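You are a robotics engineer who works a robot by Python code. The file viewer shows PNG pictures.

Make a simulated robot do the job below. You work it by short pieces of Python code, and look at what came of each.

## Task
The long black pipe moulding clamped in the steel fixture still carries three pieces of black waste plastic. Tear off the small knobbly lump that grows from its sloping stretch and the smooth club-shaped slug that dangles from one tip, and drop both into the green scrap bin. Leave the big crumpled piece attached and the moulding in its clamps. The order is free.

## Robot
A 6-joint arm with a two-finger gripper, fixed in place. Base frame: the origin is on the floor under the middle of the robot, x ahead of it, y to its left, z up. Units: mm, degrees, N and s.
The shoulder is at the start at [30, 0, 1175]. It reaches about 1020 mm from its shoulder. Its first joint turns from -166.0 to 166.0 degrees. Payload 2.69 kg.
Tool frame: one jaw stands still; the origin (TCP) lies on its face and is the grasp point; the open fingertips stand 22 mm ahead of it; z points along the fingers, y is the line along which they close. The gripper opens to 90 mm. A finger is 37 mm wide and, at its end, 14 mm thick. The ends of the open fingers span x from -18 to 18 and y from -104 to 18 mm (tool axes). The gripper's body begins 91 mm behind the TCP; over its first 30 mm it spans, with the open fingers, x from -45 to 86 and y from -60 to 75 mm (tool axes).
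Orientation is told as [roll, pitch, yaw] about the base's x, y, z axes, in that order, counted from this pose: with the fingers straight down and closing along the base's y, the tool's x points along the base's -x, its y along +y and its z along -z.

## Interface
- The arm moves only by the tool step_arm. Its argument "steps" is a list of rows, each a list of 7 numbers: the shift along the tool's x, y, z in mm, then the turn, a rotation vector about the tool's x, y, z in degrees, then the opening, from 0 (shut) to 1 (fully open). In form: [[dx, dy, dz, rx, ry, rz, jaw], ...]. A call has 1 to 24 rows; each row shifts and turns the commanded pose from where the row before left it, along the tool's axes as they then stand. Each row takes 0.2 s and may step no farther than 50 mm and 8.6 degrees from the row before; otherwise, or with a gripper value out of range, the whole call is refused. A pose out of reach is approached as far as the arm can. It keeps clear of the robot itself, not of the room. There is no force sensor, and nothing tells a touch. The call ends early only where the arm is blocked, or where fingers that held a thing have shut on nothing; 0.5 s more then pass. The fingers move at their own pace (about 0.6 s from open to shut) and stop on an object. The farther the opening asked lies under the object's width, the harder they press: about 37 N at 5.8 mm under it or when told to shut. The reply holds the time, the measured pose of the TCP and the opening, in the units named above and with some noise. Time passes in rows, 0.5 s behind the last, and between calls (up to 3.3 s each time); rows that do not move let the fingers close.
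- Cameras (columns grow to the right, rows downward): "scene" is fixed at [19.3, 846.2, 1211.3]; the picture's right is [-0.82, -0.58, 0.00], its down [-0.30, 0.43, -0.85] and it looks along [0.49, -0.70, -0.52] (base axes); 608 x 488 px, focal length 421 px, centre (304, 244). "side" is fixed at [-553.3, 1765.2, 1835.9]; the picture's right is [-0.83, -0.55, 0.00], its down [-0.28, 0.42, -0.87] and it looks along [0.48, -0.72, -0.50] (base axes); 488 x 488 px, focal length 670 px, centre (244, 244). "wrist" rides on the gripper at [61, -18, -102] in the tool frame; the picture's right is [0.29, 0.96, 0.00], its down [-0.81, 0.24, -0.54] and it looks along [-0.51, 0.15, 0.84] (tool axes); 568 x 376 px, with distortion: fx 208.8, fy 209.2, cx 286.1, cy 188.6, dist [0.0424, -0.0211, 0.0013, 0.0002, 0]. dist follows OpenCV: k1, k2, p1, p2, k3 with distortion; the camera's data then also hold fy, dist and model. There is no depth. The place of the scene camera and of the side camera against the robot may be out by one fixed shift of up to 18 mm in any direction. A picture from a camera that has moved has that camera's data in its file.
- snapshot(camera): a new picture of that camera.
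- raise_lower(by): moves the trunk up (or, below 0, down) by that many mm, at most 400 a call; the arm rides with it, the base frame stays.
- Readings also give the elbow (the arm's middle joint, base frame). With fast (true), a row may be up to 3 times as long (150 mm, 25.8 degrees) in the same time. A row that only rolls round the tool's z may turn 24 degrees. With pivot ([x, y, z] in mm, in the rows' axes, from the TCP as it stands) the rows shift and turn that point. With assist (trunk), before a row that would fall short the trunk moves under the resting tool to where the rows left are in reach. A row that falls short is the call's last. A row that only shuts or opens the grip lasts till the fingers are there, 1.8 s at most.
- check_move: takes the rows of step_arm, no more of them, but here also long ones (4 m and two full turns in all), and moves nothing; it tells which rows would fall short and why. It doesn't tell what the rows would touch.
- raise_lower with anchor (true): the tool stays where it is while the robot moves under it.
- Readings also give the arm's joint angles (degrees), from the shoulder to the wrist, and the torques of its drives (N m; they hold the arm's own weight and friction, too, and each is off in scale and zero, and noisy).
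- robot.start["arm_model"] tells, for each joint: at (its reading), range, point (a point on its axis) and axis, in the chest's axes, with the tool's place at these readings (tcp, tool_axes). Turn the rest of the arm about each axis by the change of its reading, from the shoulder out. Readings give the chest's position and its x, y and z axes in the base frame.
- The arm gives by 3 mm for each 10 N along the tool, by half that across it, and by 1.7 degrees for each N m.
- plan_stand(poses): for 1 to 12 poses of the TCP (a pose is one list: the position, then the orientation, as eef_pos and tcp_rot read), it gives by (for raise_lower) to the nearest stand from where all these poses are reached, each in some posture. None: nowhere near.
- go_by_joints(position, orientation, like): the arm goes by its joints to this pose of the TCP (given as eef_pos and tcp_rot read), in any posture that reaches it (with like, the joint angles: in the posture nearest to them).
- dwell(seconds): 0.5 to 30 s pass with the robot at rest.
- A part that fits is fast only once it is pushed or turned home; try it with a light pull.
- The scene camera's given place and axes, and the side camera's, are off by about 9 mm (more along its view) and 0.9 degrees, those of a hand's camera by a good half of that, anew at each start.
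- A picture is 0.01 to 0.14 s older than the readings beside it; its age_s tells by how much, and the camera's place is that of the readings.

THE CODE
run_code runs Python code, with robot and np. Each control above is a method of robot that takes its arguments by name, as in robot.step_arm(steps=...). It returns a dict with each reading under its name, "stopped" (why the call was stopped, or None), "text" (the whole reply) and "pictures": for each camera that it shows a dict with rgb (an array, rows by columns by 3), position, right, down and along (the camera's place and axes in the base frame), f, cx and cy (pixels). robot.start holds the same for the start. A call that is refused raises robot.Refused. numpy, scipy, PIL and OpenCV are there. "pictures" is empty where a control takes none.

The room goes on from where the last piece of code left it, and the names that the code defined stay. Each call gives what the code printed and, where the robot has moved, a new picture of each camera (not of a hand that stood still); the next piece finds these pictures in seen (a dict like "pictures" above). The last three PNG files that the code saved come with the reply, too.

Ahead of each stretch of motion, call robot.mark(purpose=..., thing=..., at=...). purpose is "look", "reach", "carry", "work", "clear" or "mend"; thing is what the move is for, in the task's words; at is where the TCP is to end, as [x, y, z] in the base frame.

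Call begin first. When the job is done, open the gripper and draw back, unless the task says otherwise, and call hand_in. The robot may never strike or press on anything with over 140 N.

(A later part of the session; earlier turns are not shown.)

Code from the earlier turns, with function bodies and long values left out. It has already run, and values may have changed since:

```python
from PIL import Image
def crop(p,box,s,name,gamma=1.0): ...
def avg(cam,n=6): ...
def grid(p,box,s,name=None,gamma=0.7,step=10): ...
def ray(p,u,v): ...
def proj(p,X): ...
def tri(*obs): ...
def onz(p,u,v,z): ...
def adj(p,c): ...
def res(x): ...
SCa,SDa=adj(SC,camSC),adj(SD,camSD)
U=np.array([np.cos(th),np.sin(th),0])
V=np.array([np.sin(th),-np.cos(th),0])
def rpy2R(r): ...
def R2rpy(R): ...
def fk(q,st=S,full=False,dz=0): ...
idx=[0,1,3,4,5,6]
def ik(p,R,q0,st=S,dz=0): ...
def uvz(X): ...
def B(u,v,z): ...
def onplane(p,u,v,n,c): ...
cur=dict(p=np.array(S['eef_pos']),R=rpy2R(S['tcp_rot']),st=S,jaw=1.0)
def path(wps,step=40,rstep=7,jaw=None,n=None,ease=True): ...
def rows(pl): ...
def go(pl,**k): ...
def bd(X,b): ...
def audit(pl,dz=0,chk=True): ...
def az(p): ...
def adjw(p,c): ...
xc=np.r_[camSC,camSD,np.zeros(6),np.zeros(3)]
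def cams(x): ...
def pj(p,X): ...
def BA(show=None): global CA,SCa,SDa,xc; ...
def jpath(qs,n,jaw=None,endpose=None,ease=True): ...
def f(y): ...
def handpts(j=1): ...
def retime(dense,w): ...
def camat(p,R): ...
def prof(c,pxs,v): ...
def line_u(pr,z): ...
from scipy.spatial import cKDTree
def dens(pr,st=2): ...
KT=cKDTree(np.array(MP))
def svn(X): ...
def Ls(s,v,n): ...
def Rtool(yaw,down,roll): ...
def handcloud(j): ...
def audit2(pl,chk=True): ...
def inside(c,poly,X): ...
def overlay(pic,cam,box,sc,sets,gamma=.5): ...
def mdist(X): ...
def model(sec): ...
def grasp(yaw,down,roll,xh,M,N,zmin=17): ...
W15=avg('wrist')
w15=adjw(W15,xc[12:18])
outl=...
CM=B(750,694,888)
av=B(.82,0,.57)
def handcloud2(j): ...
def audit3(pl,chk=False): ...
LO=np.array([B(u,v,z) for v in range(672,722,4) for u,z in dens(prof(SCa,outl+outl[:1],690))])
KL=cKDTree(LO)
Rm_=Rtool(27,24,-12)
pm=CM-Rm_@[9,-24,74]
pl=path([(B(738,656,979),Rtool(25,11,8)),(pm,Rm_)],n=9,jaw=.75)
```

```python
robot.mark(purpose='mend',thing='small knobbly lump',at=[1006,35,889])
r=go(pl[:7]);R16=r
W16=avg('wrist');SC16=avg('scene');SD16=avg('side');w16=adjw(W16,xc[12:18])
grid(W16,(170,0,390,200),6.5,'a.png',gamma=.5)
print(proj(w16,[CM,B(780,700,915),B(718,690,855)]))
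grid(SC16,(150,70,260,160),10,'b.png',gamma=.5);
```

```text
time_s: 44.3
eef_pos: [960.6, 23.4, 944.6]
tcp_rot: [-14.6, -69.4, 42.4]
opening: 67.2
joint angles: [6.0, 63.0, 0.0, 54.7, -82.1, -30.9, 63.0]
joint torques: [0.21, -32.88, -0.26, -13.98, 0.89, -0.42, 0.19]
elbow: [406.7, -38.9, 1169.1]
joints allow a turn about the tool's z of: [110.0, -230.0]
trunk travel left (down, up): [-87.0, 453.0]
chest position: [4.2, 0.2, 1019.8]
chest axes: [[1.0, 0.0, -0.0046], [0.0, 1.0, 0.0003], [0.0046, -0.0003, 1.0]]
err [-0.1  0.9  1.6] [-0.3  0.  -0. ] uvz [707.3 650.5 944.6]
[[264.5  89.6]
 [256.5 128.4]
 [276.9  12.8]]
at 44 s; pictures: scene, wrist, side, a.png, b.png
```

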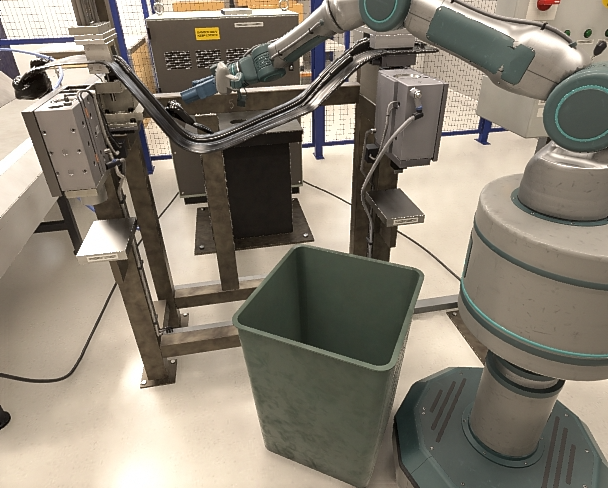

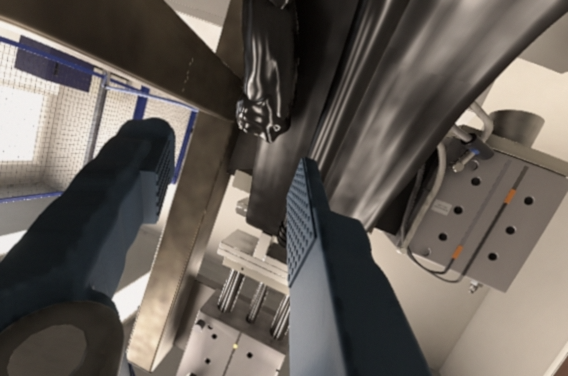

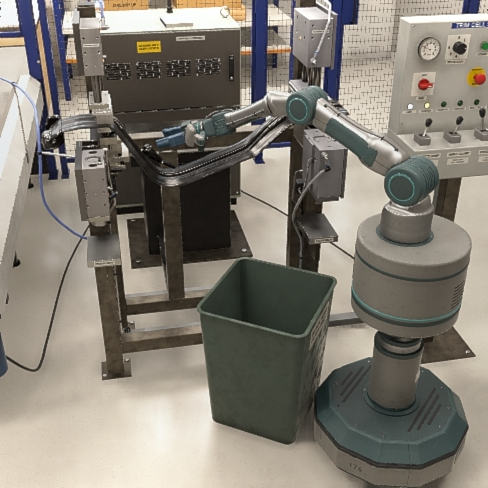

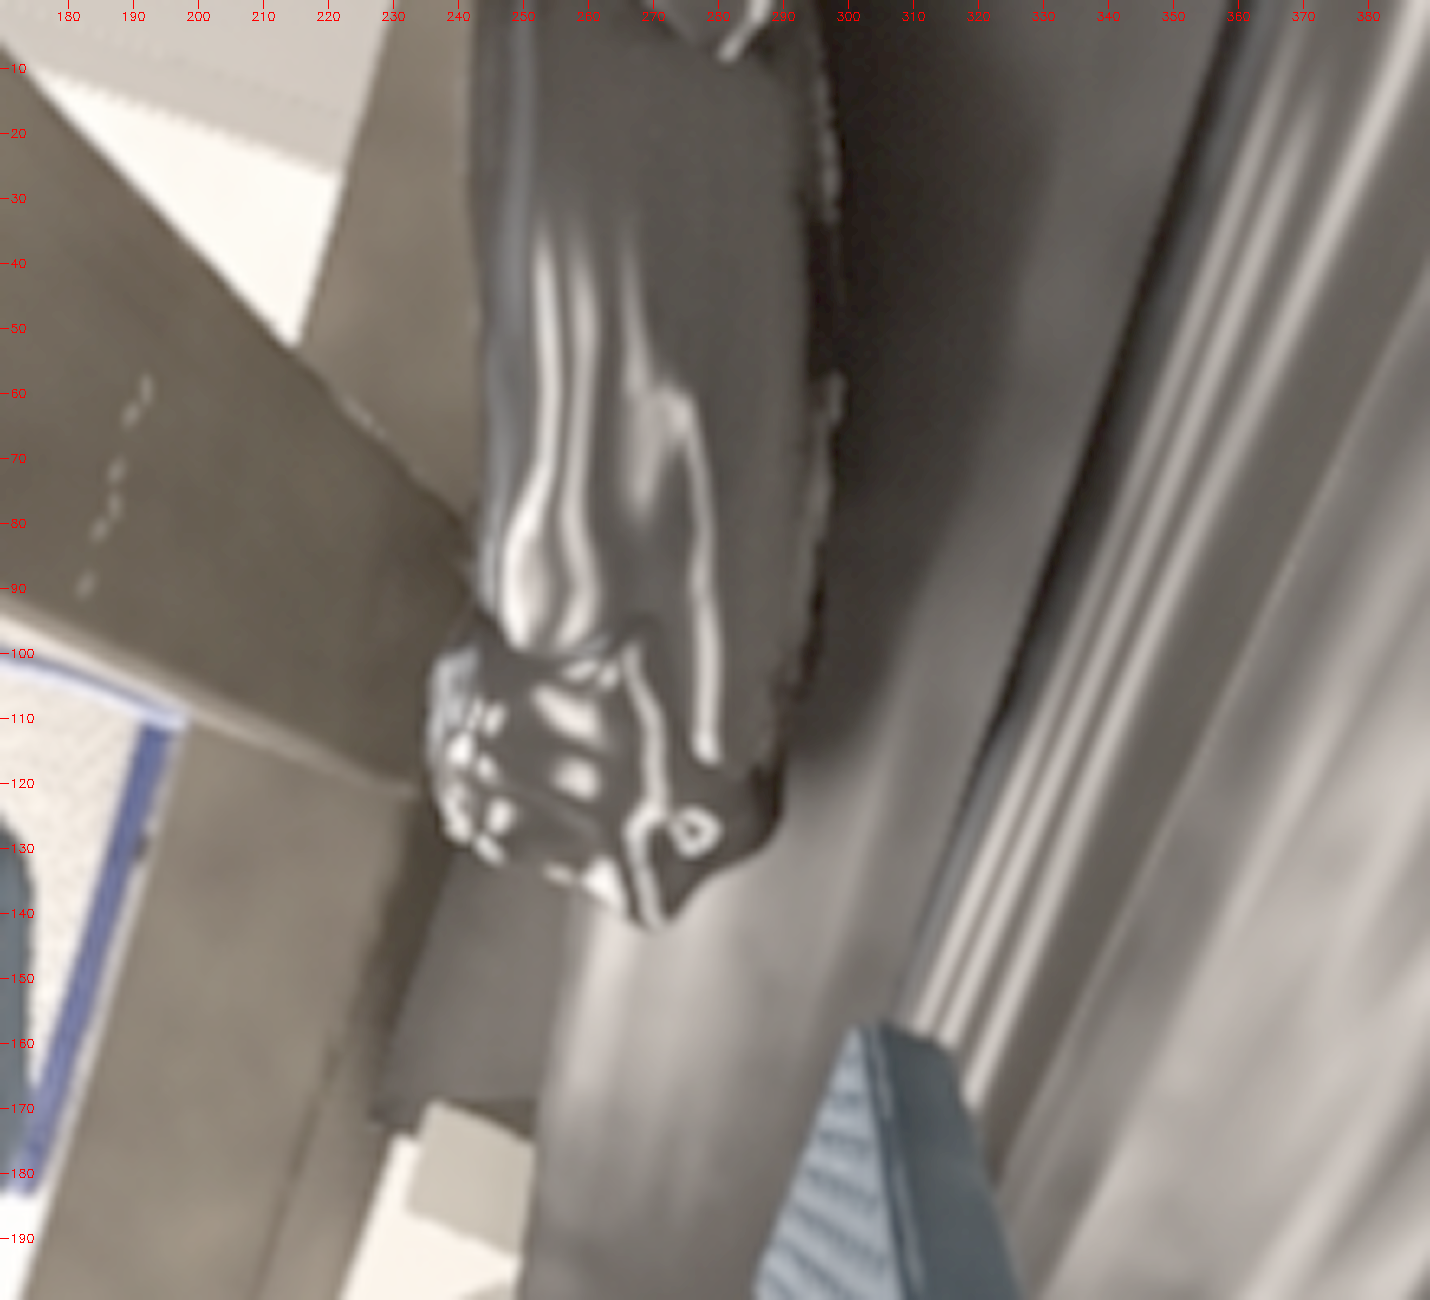

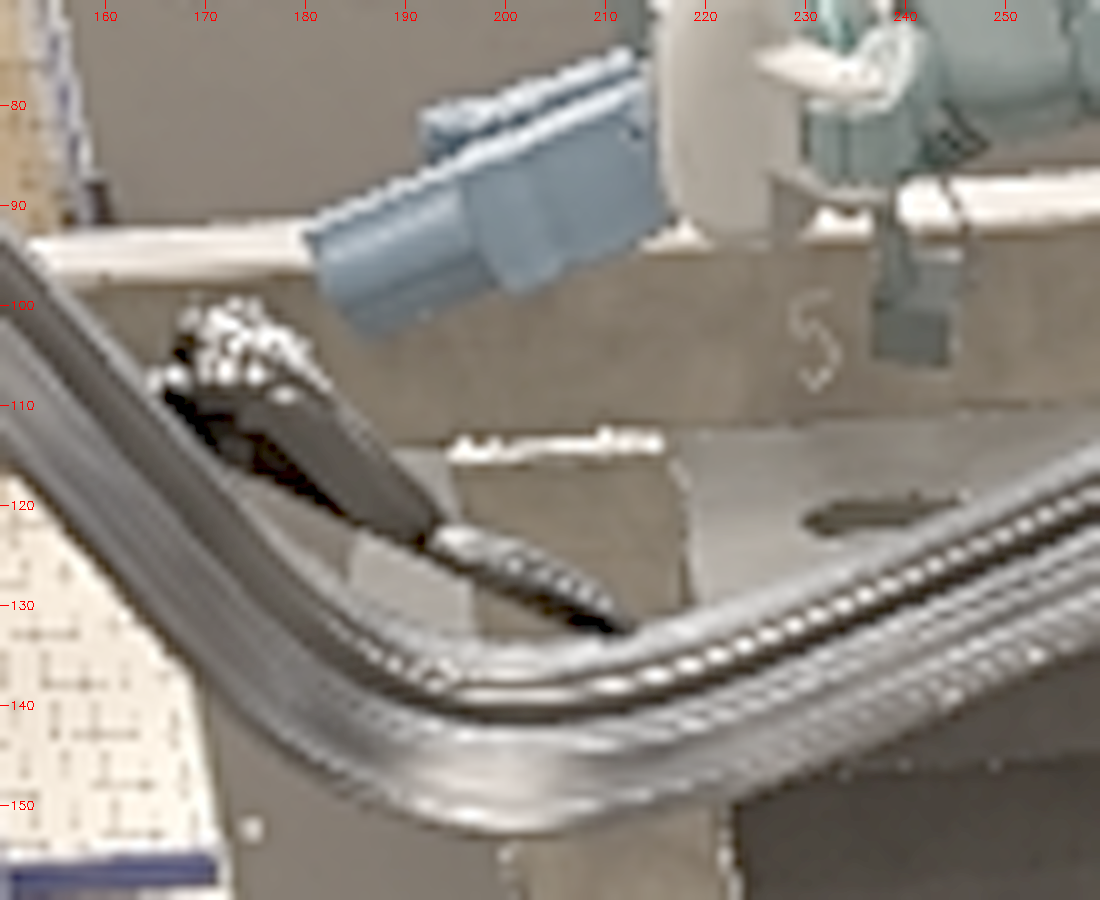

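```python
poly16=[(242,0),(241.5,30),(244,60),(243,93),(236,102),(235,116),(238,128),(245,133),(260,137),(270,143),(278,135),(289,129),(291,112),(296,95),(299,60),(299,30),(294,0)]
outl=[(164.5,107.5),(167,104),(168.5,100.5),(174,99),(180,103),(186,111),(193.5,121.5),(203,125),(213,132.5),(202,130),(191,124.5),(181,120.5),(171,115.5)]
g=np.array(np.meshgrid(np.arange(705,800,1.),np.arange(660,730,1.),np.arange(845,935,1.))).reshape(3,-1).T
X=g[:,:1]*U+g[:,1:2]*V+g[:,2:]*np.array([0,0,1.])
m=inside(w16,poly16,X)&inside(SCa,outl,X);H2=X[m];g2=g[m];print(g2.mean(0))
mv=B(-.57,0,.82);t=(H2-CM)@av
for t0 in range(-40,50,10):
    k=abs(t-t0)<1.5
    if k.any():print(t0,g2[k].mean(0),'v',g2[k,1].min(),g2[k,1].max(),'m',np.round([((H2[k]-CM)@mv).min(),((H2[k]-CM)@mv).max()]))
print('tip in scene',proj(SCa,[np.array(R16['eef_pos'])+rpy2R(R16['tcp_rot'])@a for a in([18,5,22],[-18,5,22])]))
for dz in(0,40):
 for yaw,down,roll in[(24,22,-10),(22,22,-10),(20,24,-10),(22,20,-10),(20,20,-10)]:
    R=Rtool(yaw,down,roll);p=CM-R@[2,-16,4]
    q,e=ik(p,R,[4,82,0,25,-110,-30,90],cur['st'],dz);_,_,pp=fk(q,cur['st'],True,dz)
    F,Bd=handcloud2(.65)
    print(dz,yaw,down,q[idx].round(),round(e,1),'elbow',pp[3],'fing %.0f cam %.0f'%(KT.query(p+F@R.T)[0].min(),KT.query(p+R@[68,-20,-114])[0]-22))
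R=Rtool(22,22,-10);p=CM-R@[2,-16,4];Lt=(H2-p)@R
zs=range(-24,36,6);print('   ',list(zs))
for x_ in range(-24,27,6):
    print(x_,[ (round(float(Lt[k,1].max())) if k.any() else None) for z_ in zs for k in[(abs(Lt[:,0]-x_)<3)&(abs(Lt[:,2]-z_)<3)]],[ (round(float(Lt[k,1].min())) if k.any() else None) for z_ in zs for k in[(abs(Lt[:,0]-x_)<3)&(abs(Lt[:,2]-z_)<3)]])
```

```text
[754.4 695.1 888. ]
-40 [722.6 694.9 857.3] v 672.0 718.0 m [-23.   3.]
-30 [729.9 694.5 864.3] v 668.0 722.0 m [-25.   9.]
-20 [737.  693.3 871.6] v 666.0 724.0 m [-28.  15.]
-10 [744.  692.6 879.1] v 666.0 726.0 m [-29.  20.]
0 [751.  692.5 886.6] v 664.0 726.0 m [-29.  25.]
10 [758.2 693.9 893.8] v 666.0 727.0 m [-30.  29.]
20 [766.4 696.2 899.5] v 669.0 728.0 m [-29.  28.]
30 [774.8 699.3 904.9] v 671.0 727.0 m [-25.  21.]
40 [784.1 703.1 908.8] v 674.0 729.0 m [-21.  14.]
tip in scene [[187.2 103.8]
 [180.4  91.4]]
0 24 22 [   4.   84.   18. -113.  -28.   95.] 0.0 elbow [ 436.7  -28.9 1021.1] fing 1 cam 9
0 22 22 [   3.   82.   24. -109.  -25.   91.] 0.0 elbow [ 436.5  -25.1 1039.5] fing 1 cam 7
0 20 24 [   3.   81.   24. -117.  -23.   99.] 0.0 elbow [ 436.5  -20.5 1043.9] fing 1 cam 10
0 22 20 [   4.   81.   26. -100.  -24.   82.] 0.0 elbow [ 436.2  -25.7 1044.8] fing 1 cam 3
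0 20 20 [  3.  80.  29. -97. -22.  79.] 0.0 elbow [ 435.7  -21.8 1054.4] fing 1 cam 2
40 24 22 [   4.   90.   12. -114.  -28.   96.] 1.7 elbow [ 434.4  -28.5 1017.5] fing 1 cam 9
40 22 22 [   3.   87.   18. -109.  -25.   91.] 0.0 elbow [ 436.3  -25.  1038.6] fing 1 cam 7
40 20 24 [   3.   86.   19. -116.  -23.   98.] 0.0 elbow [ 436.9  -20.5 1046.6] fing 1 cam 10
40 22 20 [  4.  86.  22. -99. -24.  81.] 0.0 elbow [ 436.7  -25.7 1047.3] fing 1 cam 3
40 20 20 [  3.  84.  25. -94. -22.  76.] 0.0 elbow [ 437.1  -21.8 1060.3] fing 1 cam 2
    [-24, -18, -12, -6, 0, 6, 12, 18, 24, 30]
-24 [None, 0, 3, 6, 9, 10, 11, 12, 11, 1] [None, -11, -21, -30, -34, -35, -36, -37, -37, -38]
-18 [4, 6, 7, 8, 9, 10, 10, 11, 9, 1] [-3, -12, -23, -32, -35, -35, -36, -37, -37, -38]
-12 [5, 6, 6, 7, 8, 9, 9, 10, 8, 0] [-4, -13, -23, -33, -35, -35, -36, -36, -36, -36]
-6 [4, 5, 6, 7, 7, 8, 9, 10, 7, -2] [-5, -15, -24, -33, -34, -34, -33, -33, -33, -34]
0 [3, 5, 6, 6, 7, 8, 9, 9, 2, -4] [-6, -16, -25, -31, -31, -32, -32, -33, -34, -34]
6 [4, 5, 6, 7, 7, 8, 9, 5, -3, -8] [-7, -17, -26, -31, -32, -33, -33, -34, -34, -35]
12 [4, 4, 5, 6, 6, 7, 6, -2, -8, -15] [-7, -17, -27, -32, -32, -33, -33, -34, -35, -35]
18 [2, 3, 4, 4, 5, 5, 0, -6, -14, -21] [-9, -18, -27, -33, -34, -34, -35, -35, -36, -37]
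24 [1, 2, 3, 3, 4, 2, -6, -12, -21, -26] [-9, -18, -28, -34, -35, -36, -36, -37, -38, -38]
at 44 s; pictures: none, as the robot has not moved
```

```python
R16R=rpy2R(R16['tcp_rot']);cc=np.array(R16['eef_pos'])+R16R@[68,-20,-114];print('cam centre',uvz(cc),[ (onplane(SCa,*px,V,cc@V-10)-cc).round() for px in[(237,106),(244.5,106),(241,101)]])
RM=Rtool(20,26,-12);GM=CM+av*3-RM@[0,-20.5,8]
Lt=(H2-GM)@RM
zs=range(-18,36,6);print('   ',list(zs))
for x_ in range(-24,27,6):
    print(x_,[ (round(float(Lt[k,1].max())) if k.any() else None) for z_ in zs for k in[(abs(Lt[:,0]-x_)<3)&(abs(Lt[:,2]-z_)<3)]],[ (round(float(Lt[k,1].min())) if k.any() else None) for z_ in zs for k in[(abs(Lt[:,0]-x_)<3)&(abs(Lt[:,2]-z_)<3)]])
pm2=GM+RM@[-12,6,-38]
pl=path([(pm2,RM)],n=5,jaw=.7);audit3(pl+[(GM+RM@[-6,5,-19],RM,.7),(GM,RM,.7)],True)
K2=cKDTree(H2);print([round(K2.query(p+handcloud2(j)[0]@R.T)[0].min()) for p,R,j in pl+[(GM+RM@[-6,5,-19],RM,.7),(GM,RM,.7)]])
```

```text
cam centre [575.7 637.4 921.5] [array([  1.,  15., -10.]), array([-14.,   1., -12.]), array([-8.,  6.,  2.])]
    [-18, -12, -6, 0, 6, 12, 18, 24, 30]
-24 [-8, -4, -1, 3, 4, 5, 6, 6, -4] [-15, -23, -31, -39, -40, -41, -42, -42, -43]
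-18 [-2, 1, 2, 3, 4, 5, 6, 5, -4] [-17, -25, -35, -40, -41, -41, -42, -42, -43]
-12 [0, 1, 2, 3, 3, 4, 5, 5, -3] [-17, -26, -35, -40, -41, -41, -42, -41, -40]
-6 [-1, 0, 1, 2, 3, 4, 5, 5, -4] [-17, -26, -35, -40, -40, -39, -38, -38, -38]
0 [-1, 0, 1, 2, 3, 4, 4, 1, -7] [-17, -26, -36, -37, -36, -37, -37, -38, -39]
6 [-1, 0, 1, 2, 3, 4, 3, -4, -12] [-17, -26, -35, -36, -37, -37, -38, -39, -39]
12 [-1, 0, 1, 1, 2, 2, -1, -10, -18] [-16, -26, -35, -37, -37, -38, -38, -39, -40]
18 [-2, -1, -1, 0, 1, 1, -8, -15, -21] [-16, -26, -35, -37, -38, -39, -39, -40, -41]
24 [-3, -2, -1, -1, -1, -6, -11, -19, -27] [-16, -26, -35, -39, -39, -40, -40, -41, -42]
[709. 651. 940.] [  6.  65.  52. -85. -29.  65.] e0.0 fing 49 cam 34 body 72 beam 56 armbox 95
[715. 652. 933.] [  5.  65.  51. -88. -27.  68.] e0.0 fing 41 cam 33 body 77 beam 56 armbox 93
[720. 652. 926.] [  4.  66.  49. -91. -24.  71.] e0.0 fing 33 cam 33 body 80 beam 56 armbox 91
[726. 652. 919.] [  3.  67.  48. -96. -22.  75.] e0.0 fing 25 cam 32 body 83 beam 56 armbox 89
[729. 652. 915.] [  3.  67.  47. -99. -21.  77.] e0.0 fing 21 cam 32 body 84 beam 56 armbox 87
[741. 660. 902.] [   2.   72.   39. -107.  -21.   86.] e0.0 fing 6 cam 23 body 73 beam 48 armbox 64
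[752. 672. 889.] [   2.   80.   26. -121.  -23.  100.] e0.0 fing 1 cam 15 body 62 beam 36 armbox 34
every row is in reach
[17, 11, 9, 10, 10, 6, 0]
at 44 s; pictures: scene, wrist, side
```

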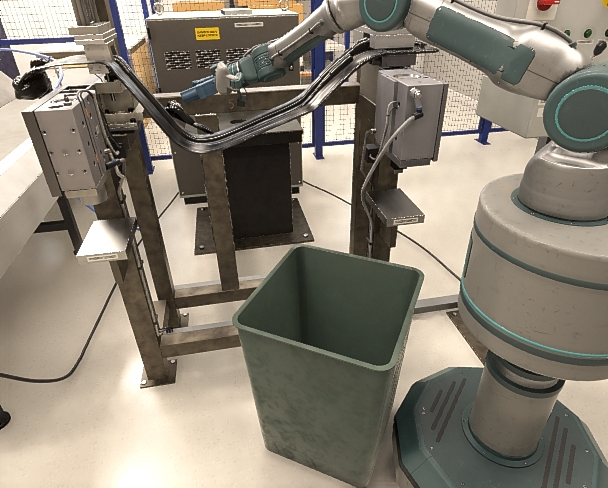

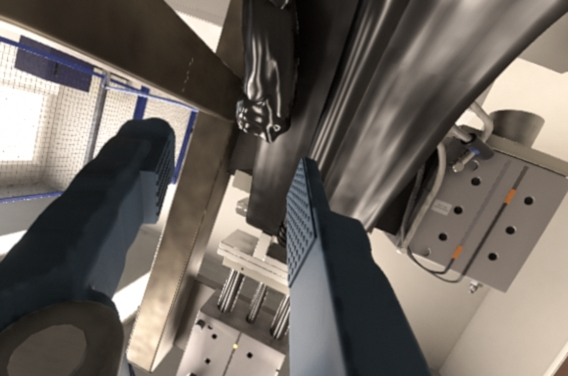

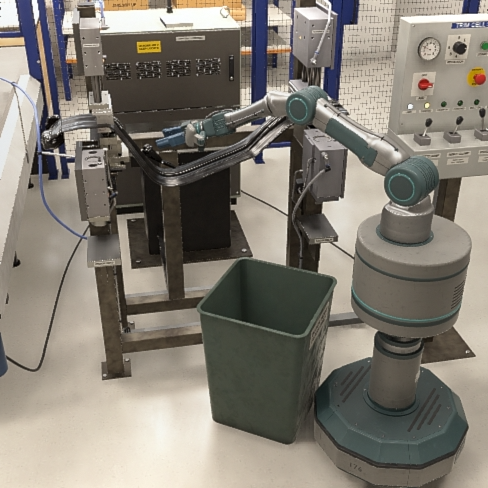

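```python
GM=CM+av*-1-RM@[0,-21,11]
pm2=GM+RM@[-7,7,-32]
pl=path([(pm2,RM)],n=6,jaw=.75);audit3(pl+[(GM,RM,.7)])
cl=[round(K2.query(p+handcloud2(j)[0]@R.T)[0].min()) for p,R,j in pl];print(cl);assert min(cl)>=8
robot.mark(purpose='mend',thing='small knobbly lump',at=GM.round().tolist())
r=go(pl);R17=r
W17=avg('wrist');SC17=avg('scene');w17=adjw(W17,xc[12:18])
from scipy.spatial import ConvexHull
px=proj(w17,H2);hh=H2[ConvexHull(px).vertices]
Image.fromarray(overlay(W17,w17,(160,0,380,220),6,[(hh,(255,0,0))])).save('a.png')
grid(SC17,(150,70,260,160),10,'b.png',gamma=.5);
```

```text
[709. 651. 939.] [  6.  65.  52. -84. -30.  65.] e0.0 fing 50 cam 33 body 70 beam 53 armbox 95
[713. 651. 932.] [  5.  65.  51. -86. -28.  66.] e0.0 fing 43 cam 31 body 74 beam 53 armbox 93
[716. 652. 925.] [  4.  66.  51. -88. -26.  68.] e0.0 fing 36 cam 29 body 75 beam 53 armbox 91
[720. 652. 918.] [  4.  67.  50. -91. -23.  70.] e0.0 fing 29 cam 26 body 75 beam 53 armbox 89
[724. 652. 911.] [  3.  67.  49. -94. -22.  72.] e0.0 fing 22 cam 24 body 76 beam 53 armbox 87
[726. 652. 907.] [  3.  68.  48. -96. -21.  74.] e0.0 fing 19 cam 23 body 76 beam 53 armbox 86
[747. 670. 888.] [   3.   77.   31. -115.  -22.   94.] e0.0 fing 6 cam 12 body 60 beam 38 armbox 41
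[18, 13, 9, 9, 10, 11]
time_s: 46.5
eef_pos: [974.1, 35.3, 907.4]
tcp_rot: [-22.8, -61.7, 45.7]
opening: 67.2
joint angles: [3.0, 66.3, 0.0, 50.2, -92.9, -20.8, 70.7]
joint torques: [1.26, -32.96, -0.03, -14.44, 0.72, -0.38, 0.11]
elbow: [418.3, -21.5, 1147.2]
joints allow a turn about the tool's z of: [100.0, -240.0]
trunk travel left (down, up): [-87.0, 453.0]
chest position: [4.3, 0.3, 1019.8]
chest axes: [[1.0, 0.0, -0.0046], [0.0, 1.0, 0.0002], [0.0046, -0.0002, 1.0]]
err [-1.1  0.1  0.2] [-0.1 -0.1  0.1] uvz [725.2 651.3 907.4]
at 47 s; pictures: scene, wrist, side, a.png, b.png
```

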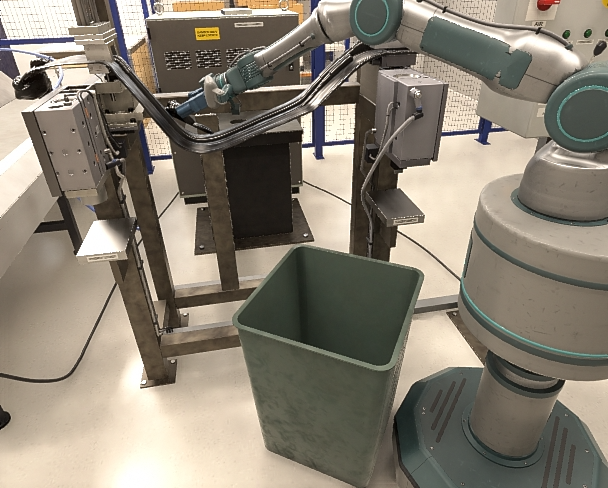

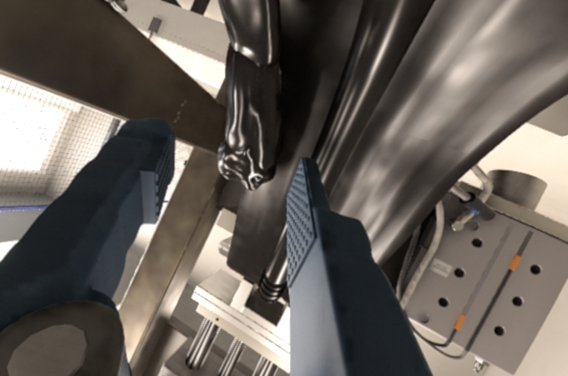

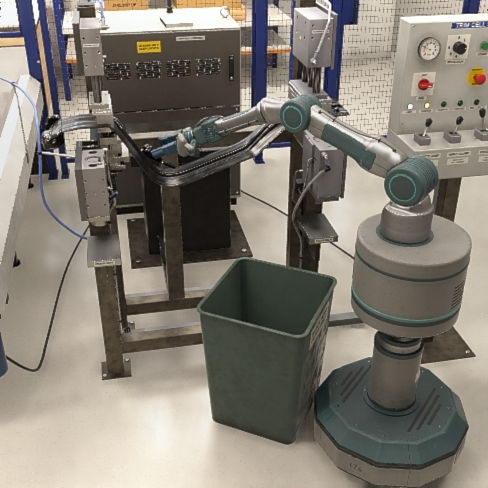

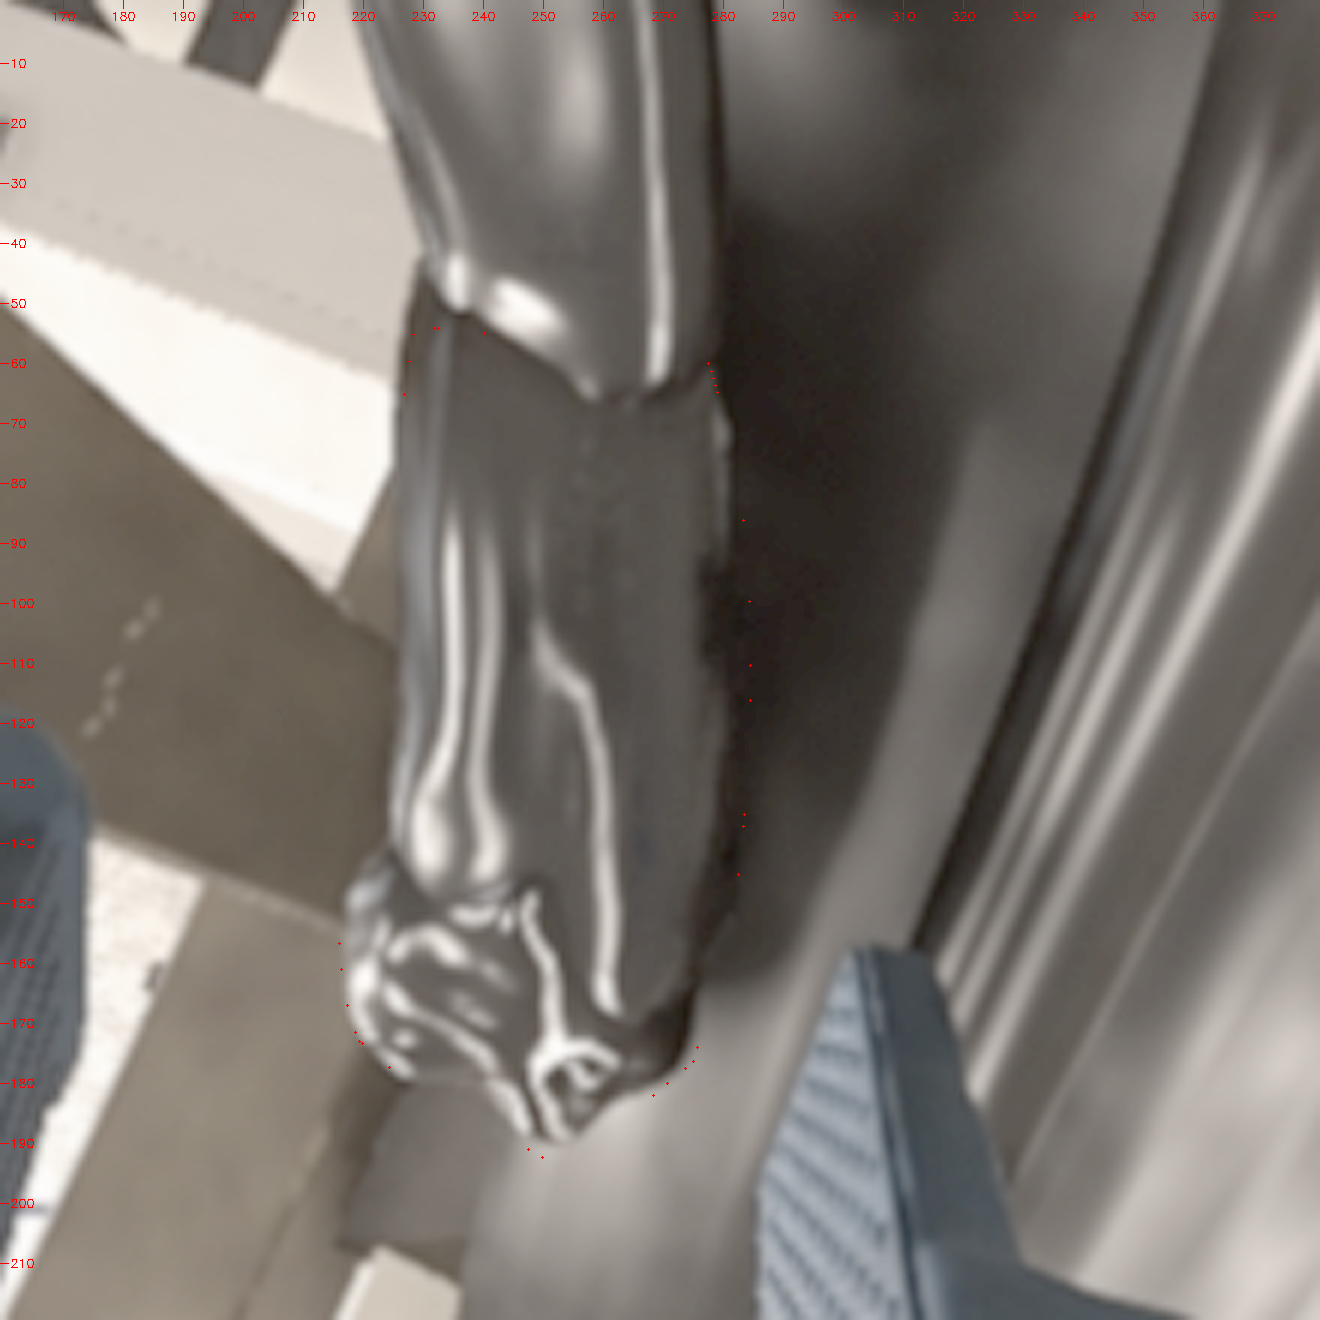

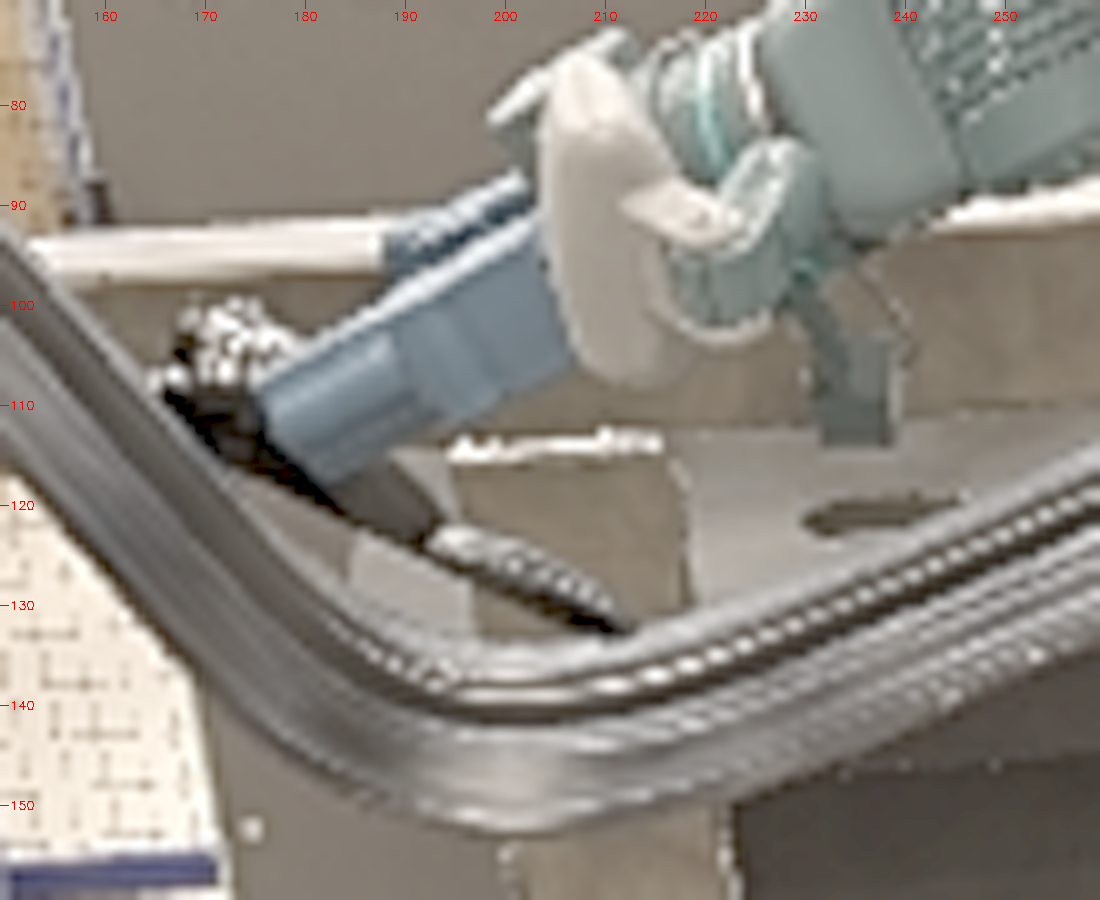

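```python
pl=[(GM+RM@a,RM,j) for a,j in(([-6.2,6.7,-28],.75),([-4.8,6.2,-21],.75),([-3.2,5.6,-14],.7),([-1.7,5,-7],.7),([-.6,4.2,-1.5],.66),([0,3.5,1.5],.66))]
audit3(pl);print([round(K2.query(p+handcloud2(j)[0]@R.T)[0].min(),1) for p,R,j in pl])
r=go(pl);R18=r;print((np.array(r['eef_pos'])-GM)@RM)
W18=avg('wrist');SC18=avg('scene');w18=adjw(W18,xc[12:18])
px=proj(w18,H2);hh=H2[ConvexHull(px).vertices]
Image.fromarray(overlay(W18,w18,(160,30,380,260),5.5,[(hh,(255,0,0))])).save('a.png')
grid(SC18,(150,70,260,160),10,'b.png',gamma=.5);
```

```text
[729. 654. 905.] [  3.  69.  46. -98. -21.  76.] e0.0 fing 15 cam 22 body 74 beam 51 armbox 81
[734. 657. 901.] [   3.   70.   44. -101.  -21.   79.] e0.0 fing 9 cam 19 body 71 beam 48 armbox 73
[739. 660. 896.] [   3.   72.   40. -104.  -21.   83.] e0.0 fing 5 cam 17 body 67 beam 48 armbox 64
[743. 663. 892.] [   3.   74.   37. -108.  -21.   87.] e0.0 fing 6 cam 14 body 64 beam 45 armbox 55
[747. 666. 889.] [   2.   76.   33. -112.  -22.   91.] e0.0 fing 5 cam 13 body 61 beam 45 armbox 48
[749. 668. 887.] [   2.   77.   31. -114.  -22.   94.] e0.0 fing 3 cam 12 body 60 beam 43 armbox 43
[np.float64(9.4), np.float64(8.0), np.float64(6.4), np.float64(5.0), np.float64(3.8), np.float64(2.9)]
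time_s: 48.2
eef_pos: [1003.3, 40.9, 887.1]
tcp_rot: [-23.4, -61.4, 46.3]
opening: 59.3
joint angles: [2.5, 75.2, 0.0, 34.6, -110.4, -21.6, 89.2]
joint torques: [0.41, -35.15, 0.36, -14.28, 0.8, 0.21, 0.23]
elbow: [431.1, -20.4, 1083.1]
joints allow a turn about the tool's z of: [80.0, -260.0]
trunk travel left (down, up): [-87.0, 453.0]
chest position: [4.4, 0.4, 1019.8]
chest axes: [[1.0, 0.0, -0.0047], [0.0, 1.0, 0.0001], [0.0047, -0.0001, 1.0]]
err [0.6 0.9 0.1] [-0.1  0.  -0.2] uvz [750.1 667.5 887.1]
[-0.6  4.   2.2]
at 48 s; pictures: scene, wrist, side, a.png, b.png
```

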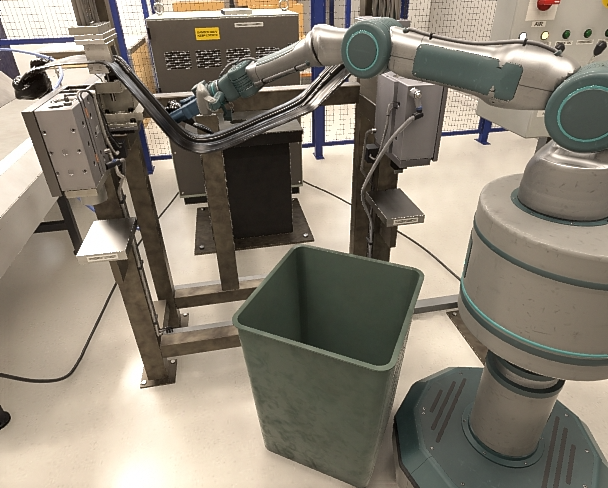

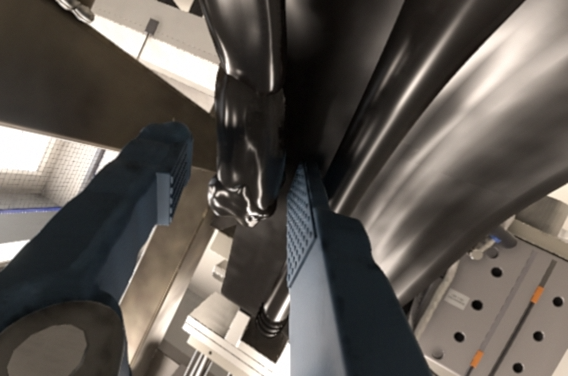

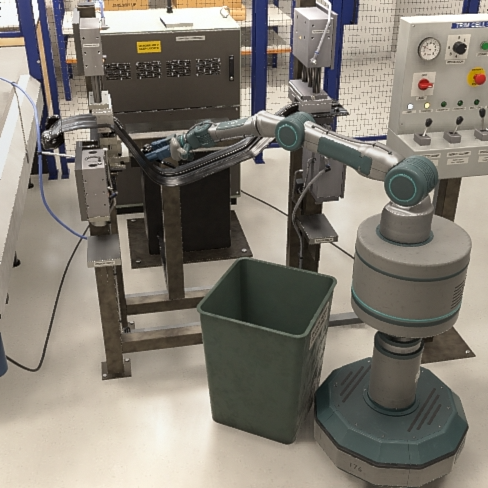

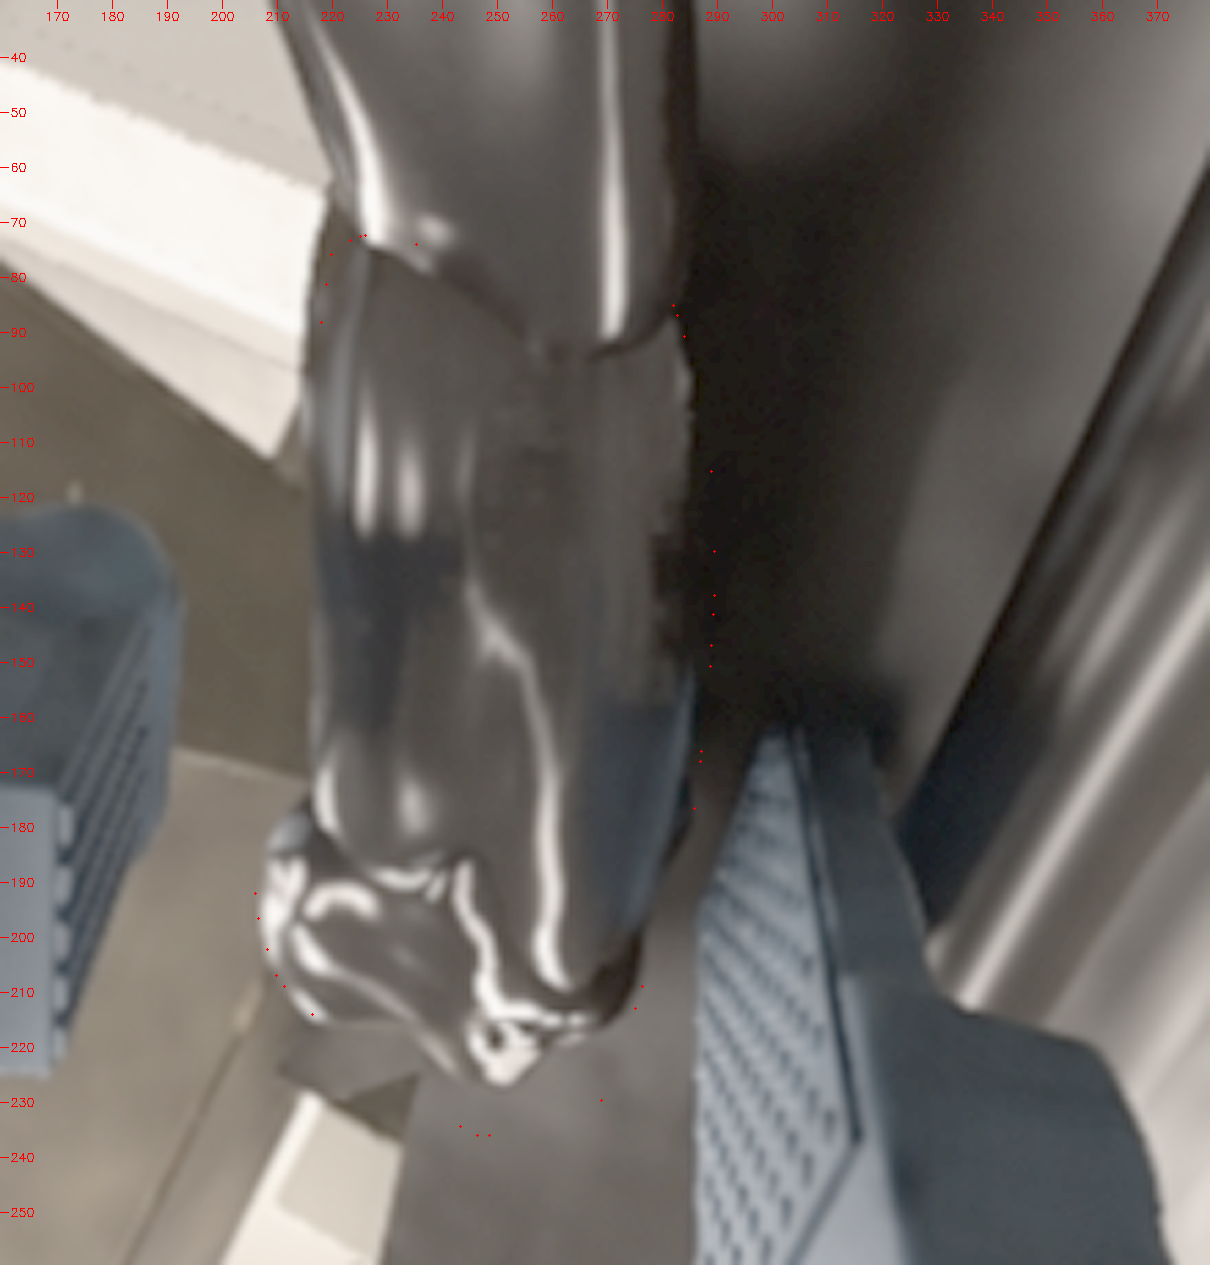

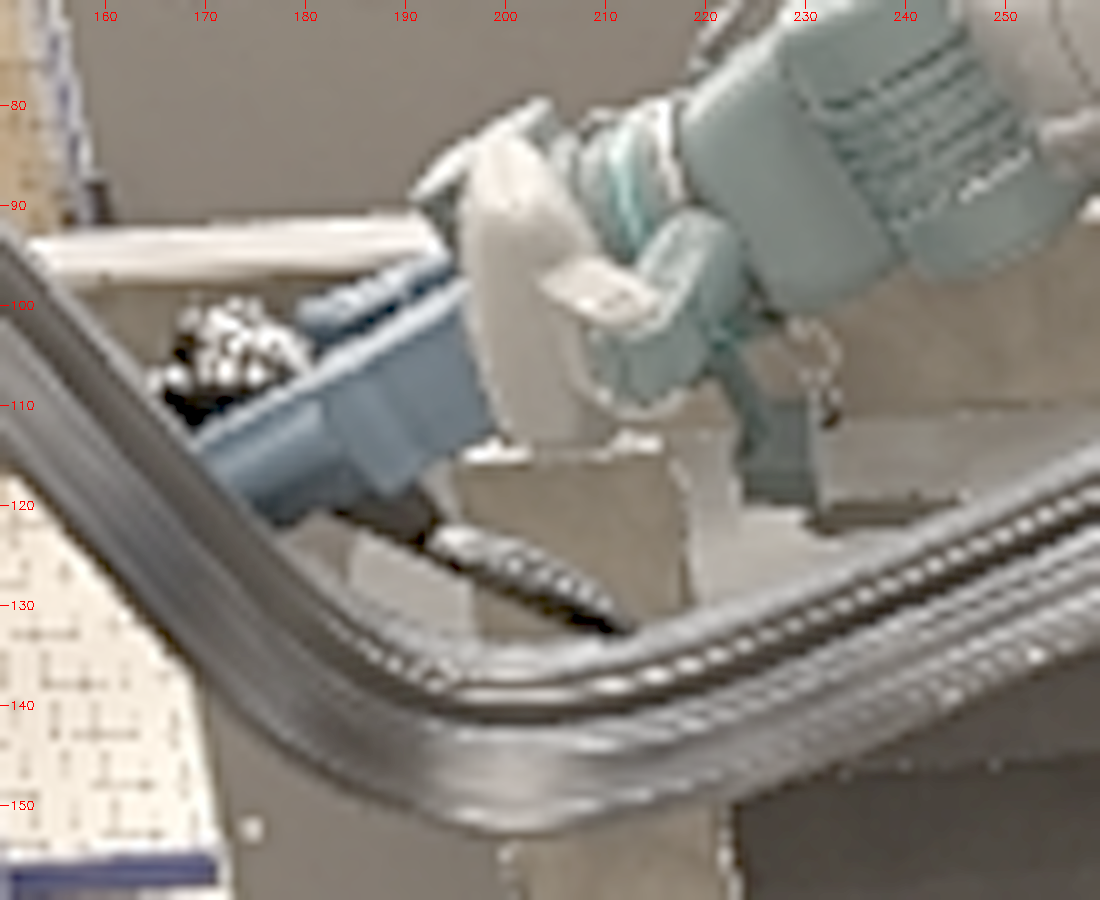

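```python
GM2=GM+RM@[0,0.3,1.5]
pl=[(GM+RM@[0,2,1.5],RM,.58),(GM2,RM,.52),(GM2,RM,.46),(GM2,RM,.38),(GM2,RM,.3),(GM2,RM,0)]
r=go(pl);R19=r;print((np.array(r['eef_pos'])-GM)@RM)
W19=avg('wrist');SC19=avg('scene')
Image.fromarray(np.hstack([grid(w,(170,20,340,250),4.5,gamma=.5) for w in(W18,W19)])).save('a.png')
grid(SC19,(150,70,260,160),10,'b.png',gamma=.5);
```

```text
time_s: 50.6
eef_pos: [1003.8, 37.5, 888.0]
tcp_rot: [-23.2, -61.4, 46.2]
opening: 39.5
joint angles: [2.7, 75.7, 0.0, 33.5, -111.9, -22.1, 90.7]
joint torques: [0.07, -34.46, -0.03, -14.56, 0.74, 0.09, 0.22]
elbow: [432.6, -19.5, 1082.0]
joints allow a turn about the tool's z of: [80.0, -260.0]
trunk travel left (down, up): [-87.0, 453.0]
chest position: [4.3, 0.3, 1019.8]
chest axes: [[1.0, 0.0, -0.0046], [0.0, 1.0, 0.0002], [0.0046, -0.0002, 1.0]]
err [-0.2  0.3  0.4] [-0.2  0.1 -0.2] uvz [748.1 670.3 888. ]
[-0.4  0.6  1.2]
at 51 s; pictures: scene, wrist, side, a.png, b.png
```

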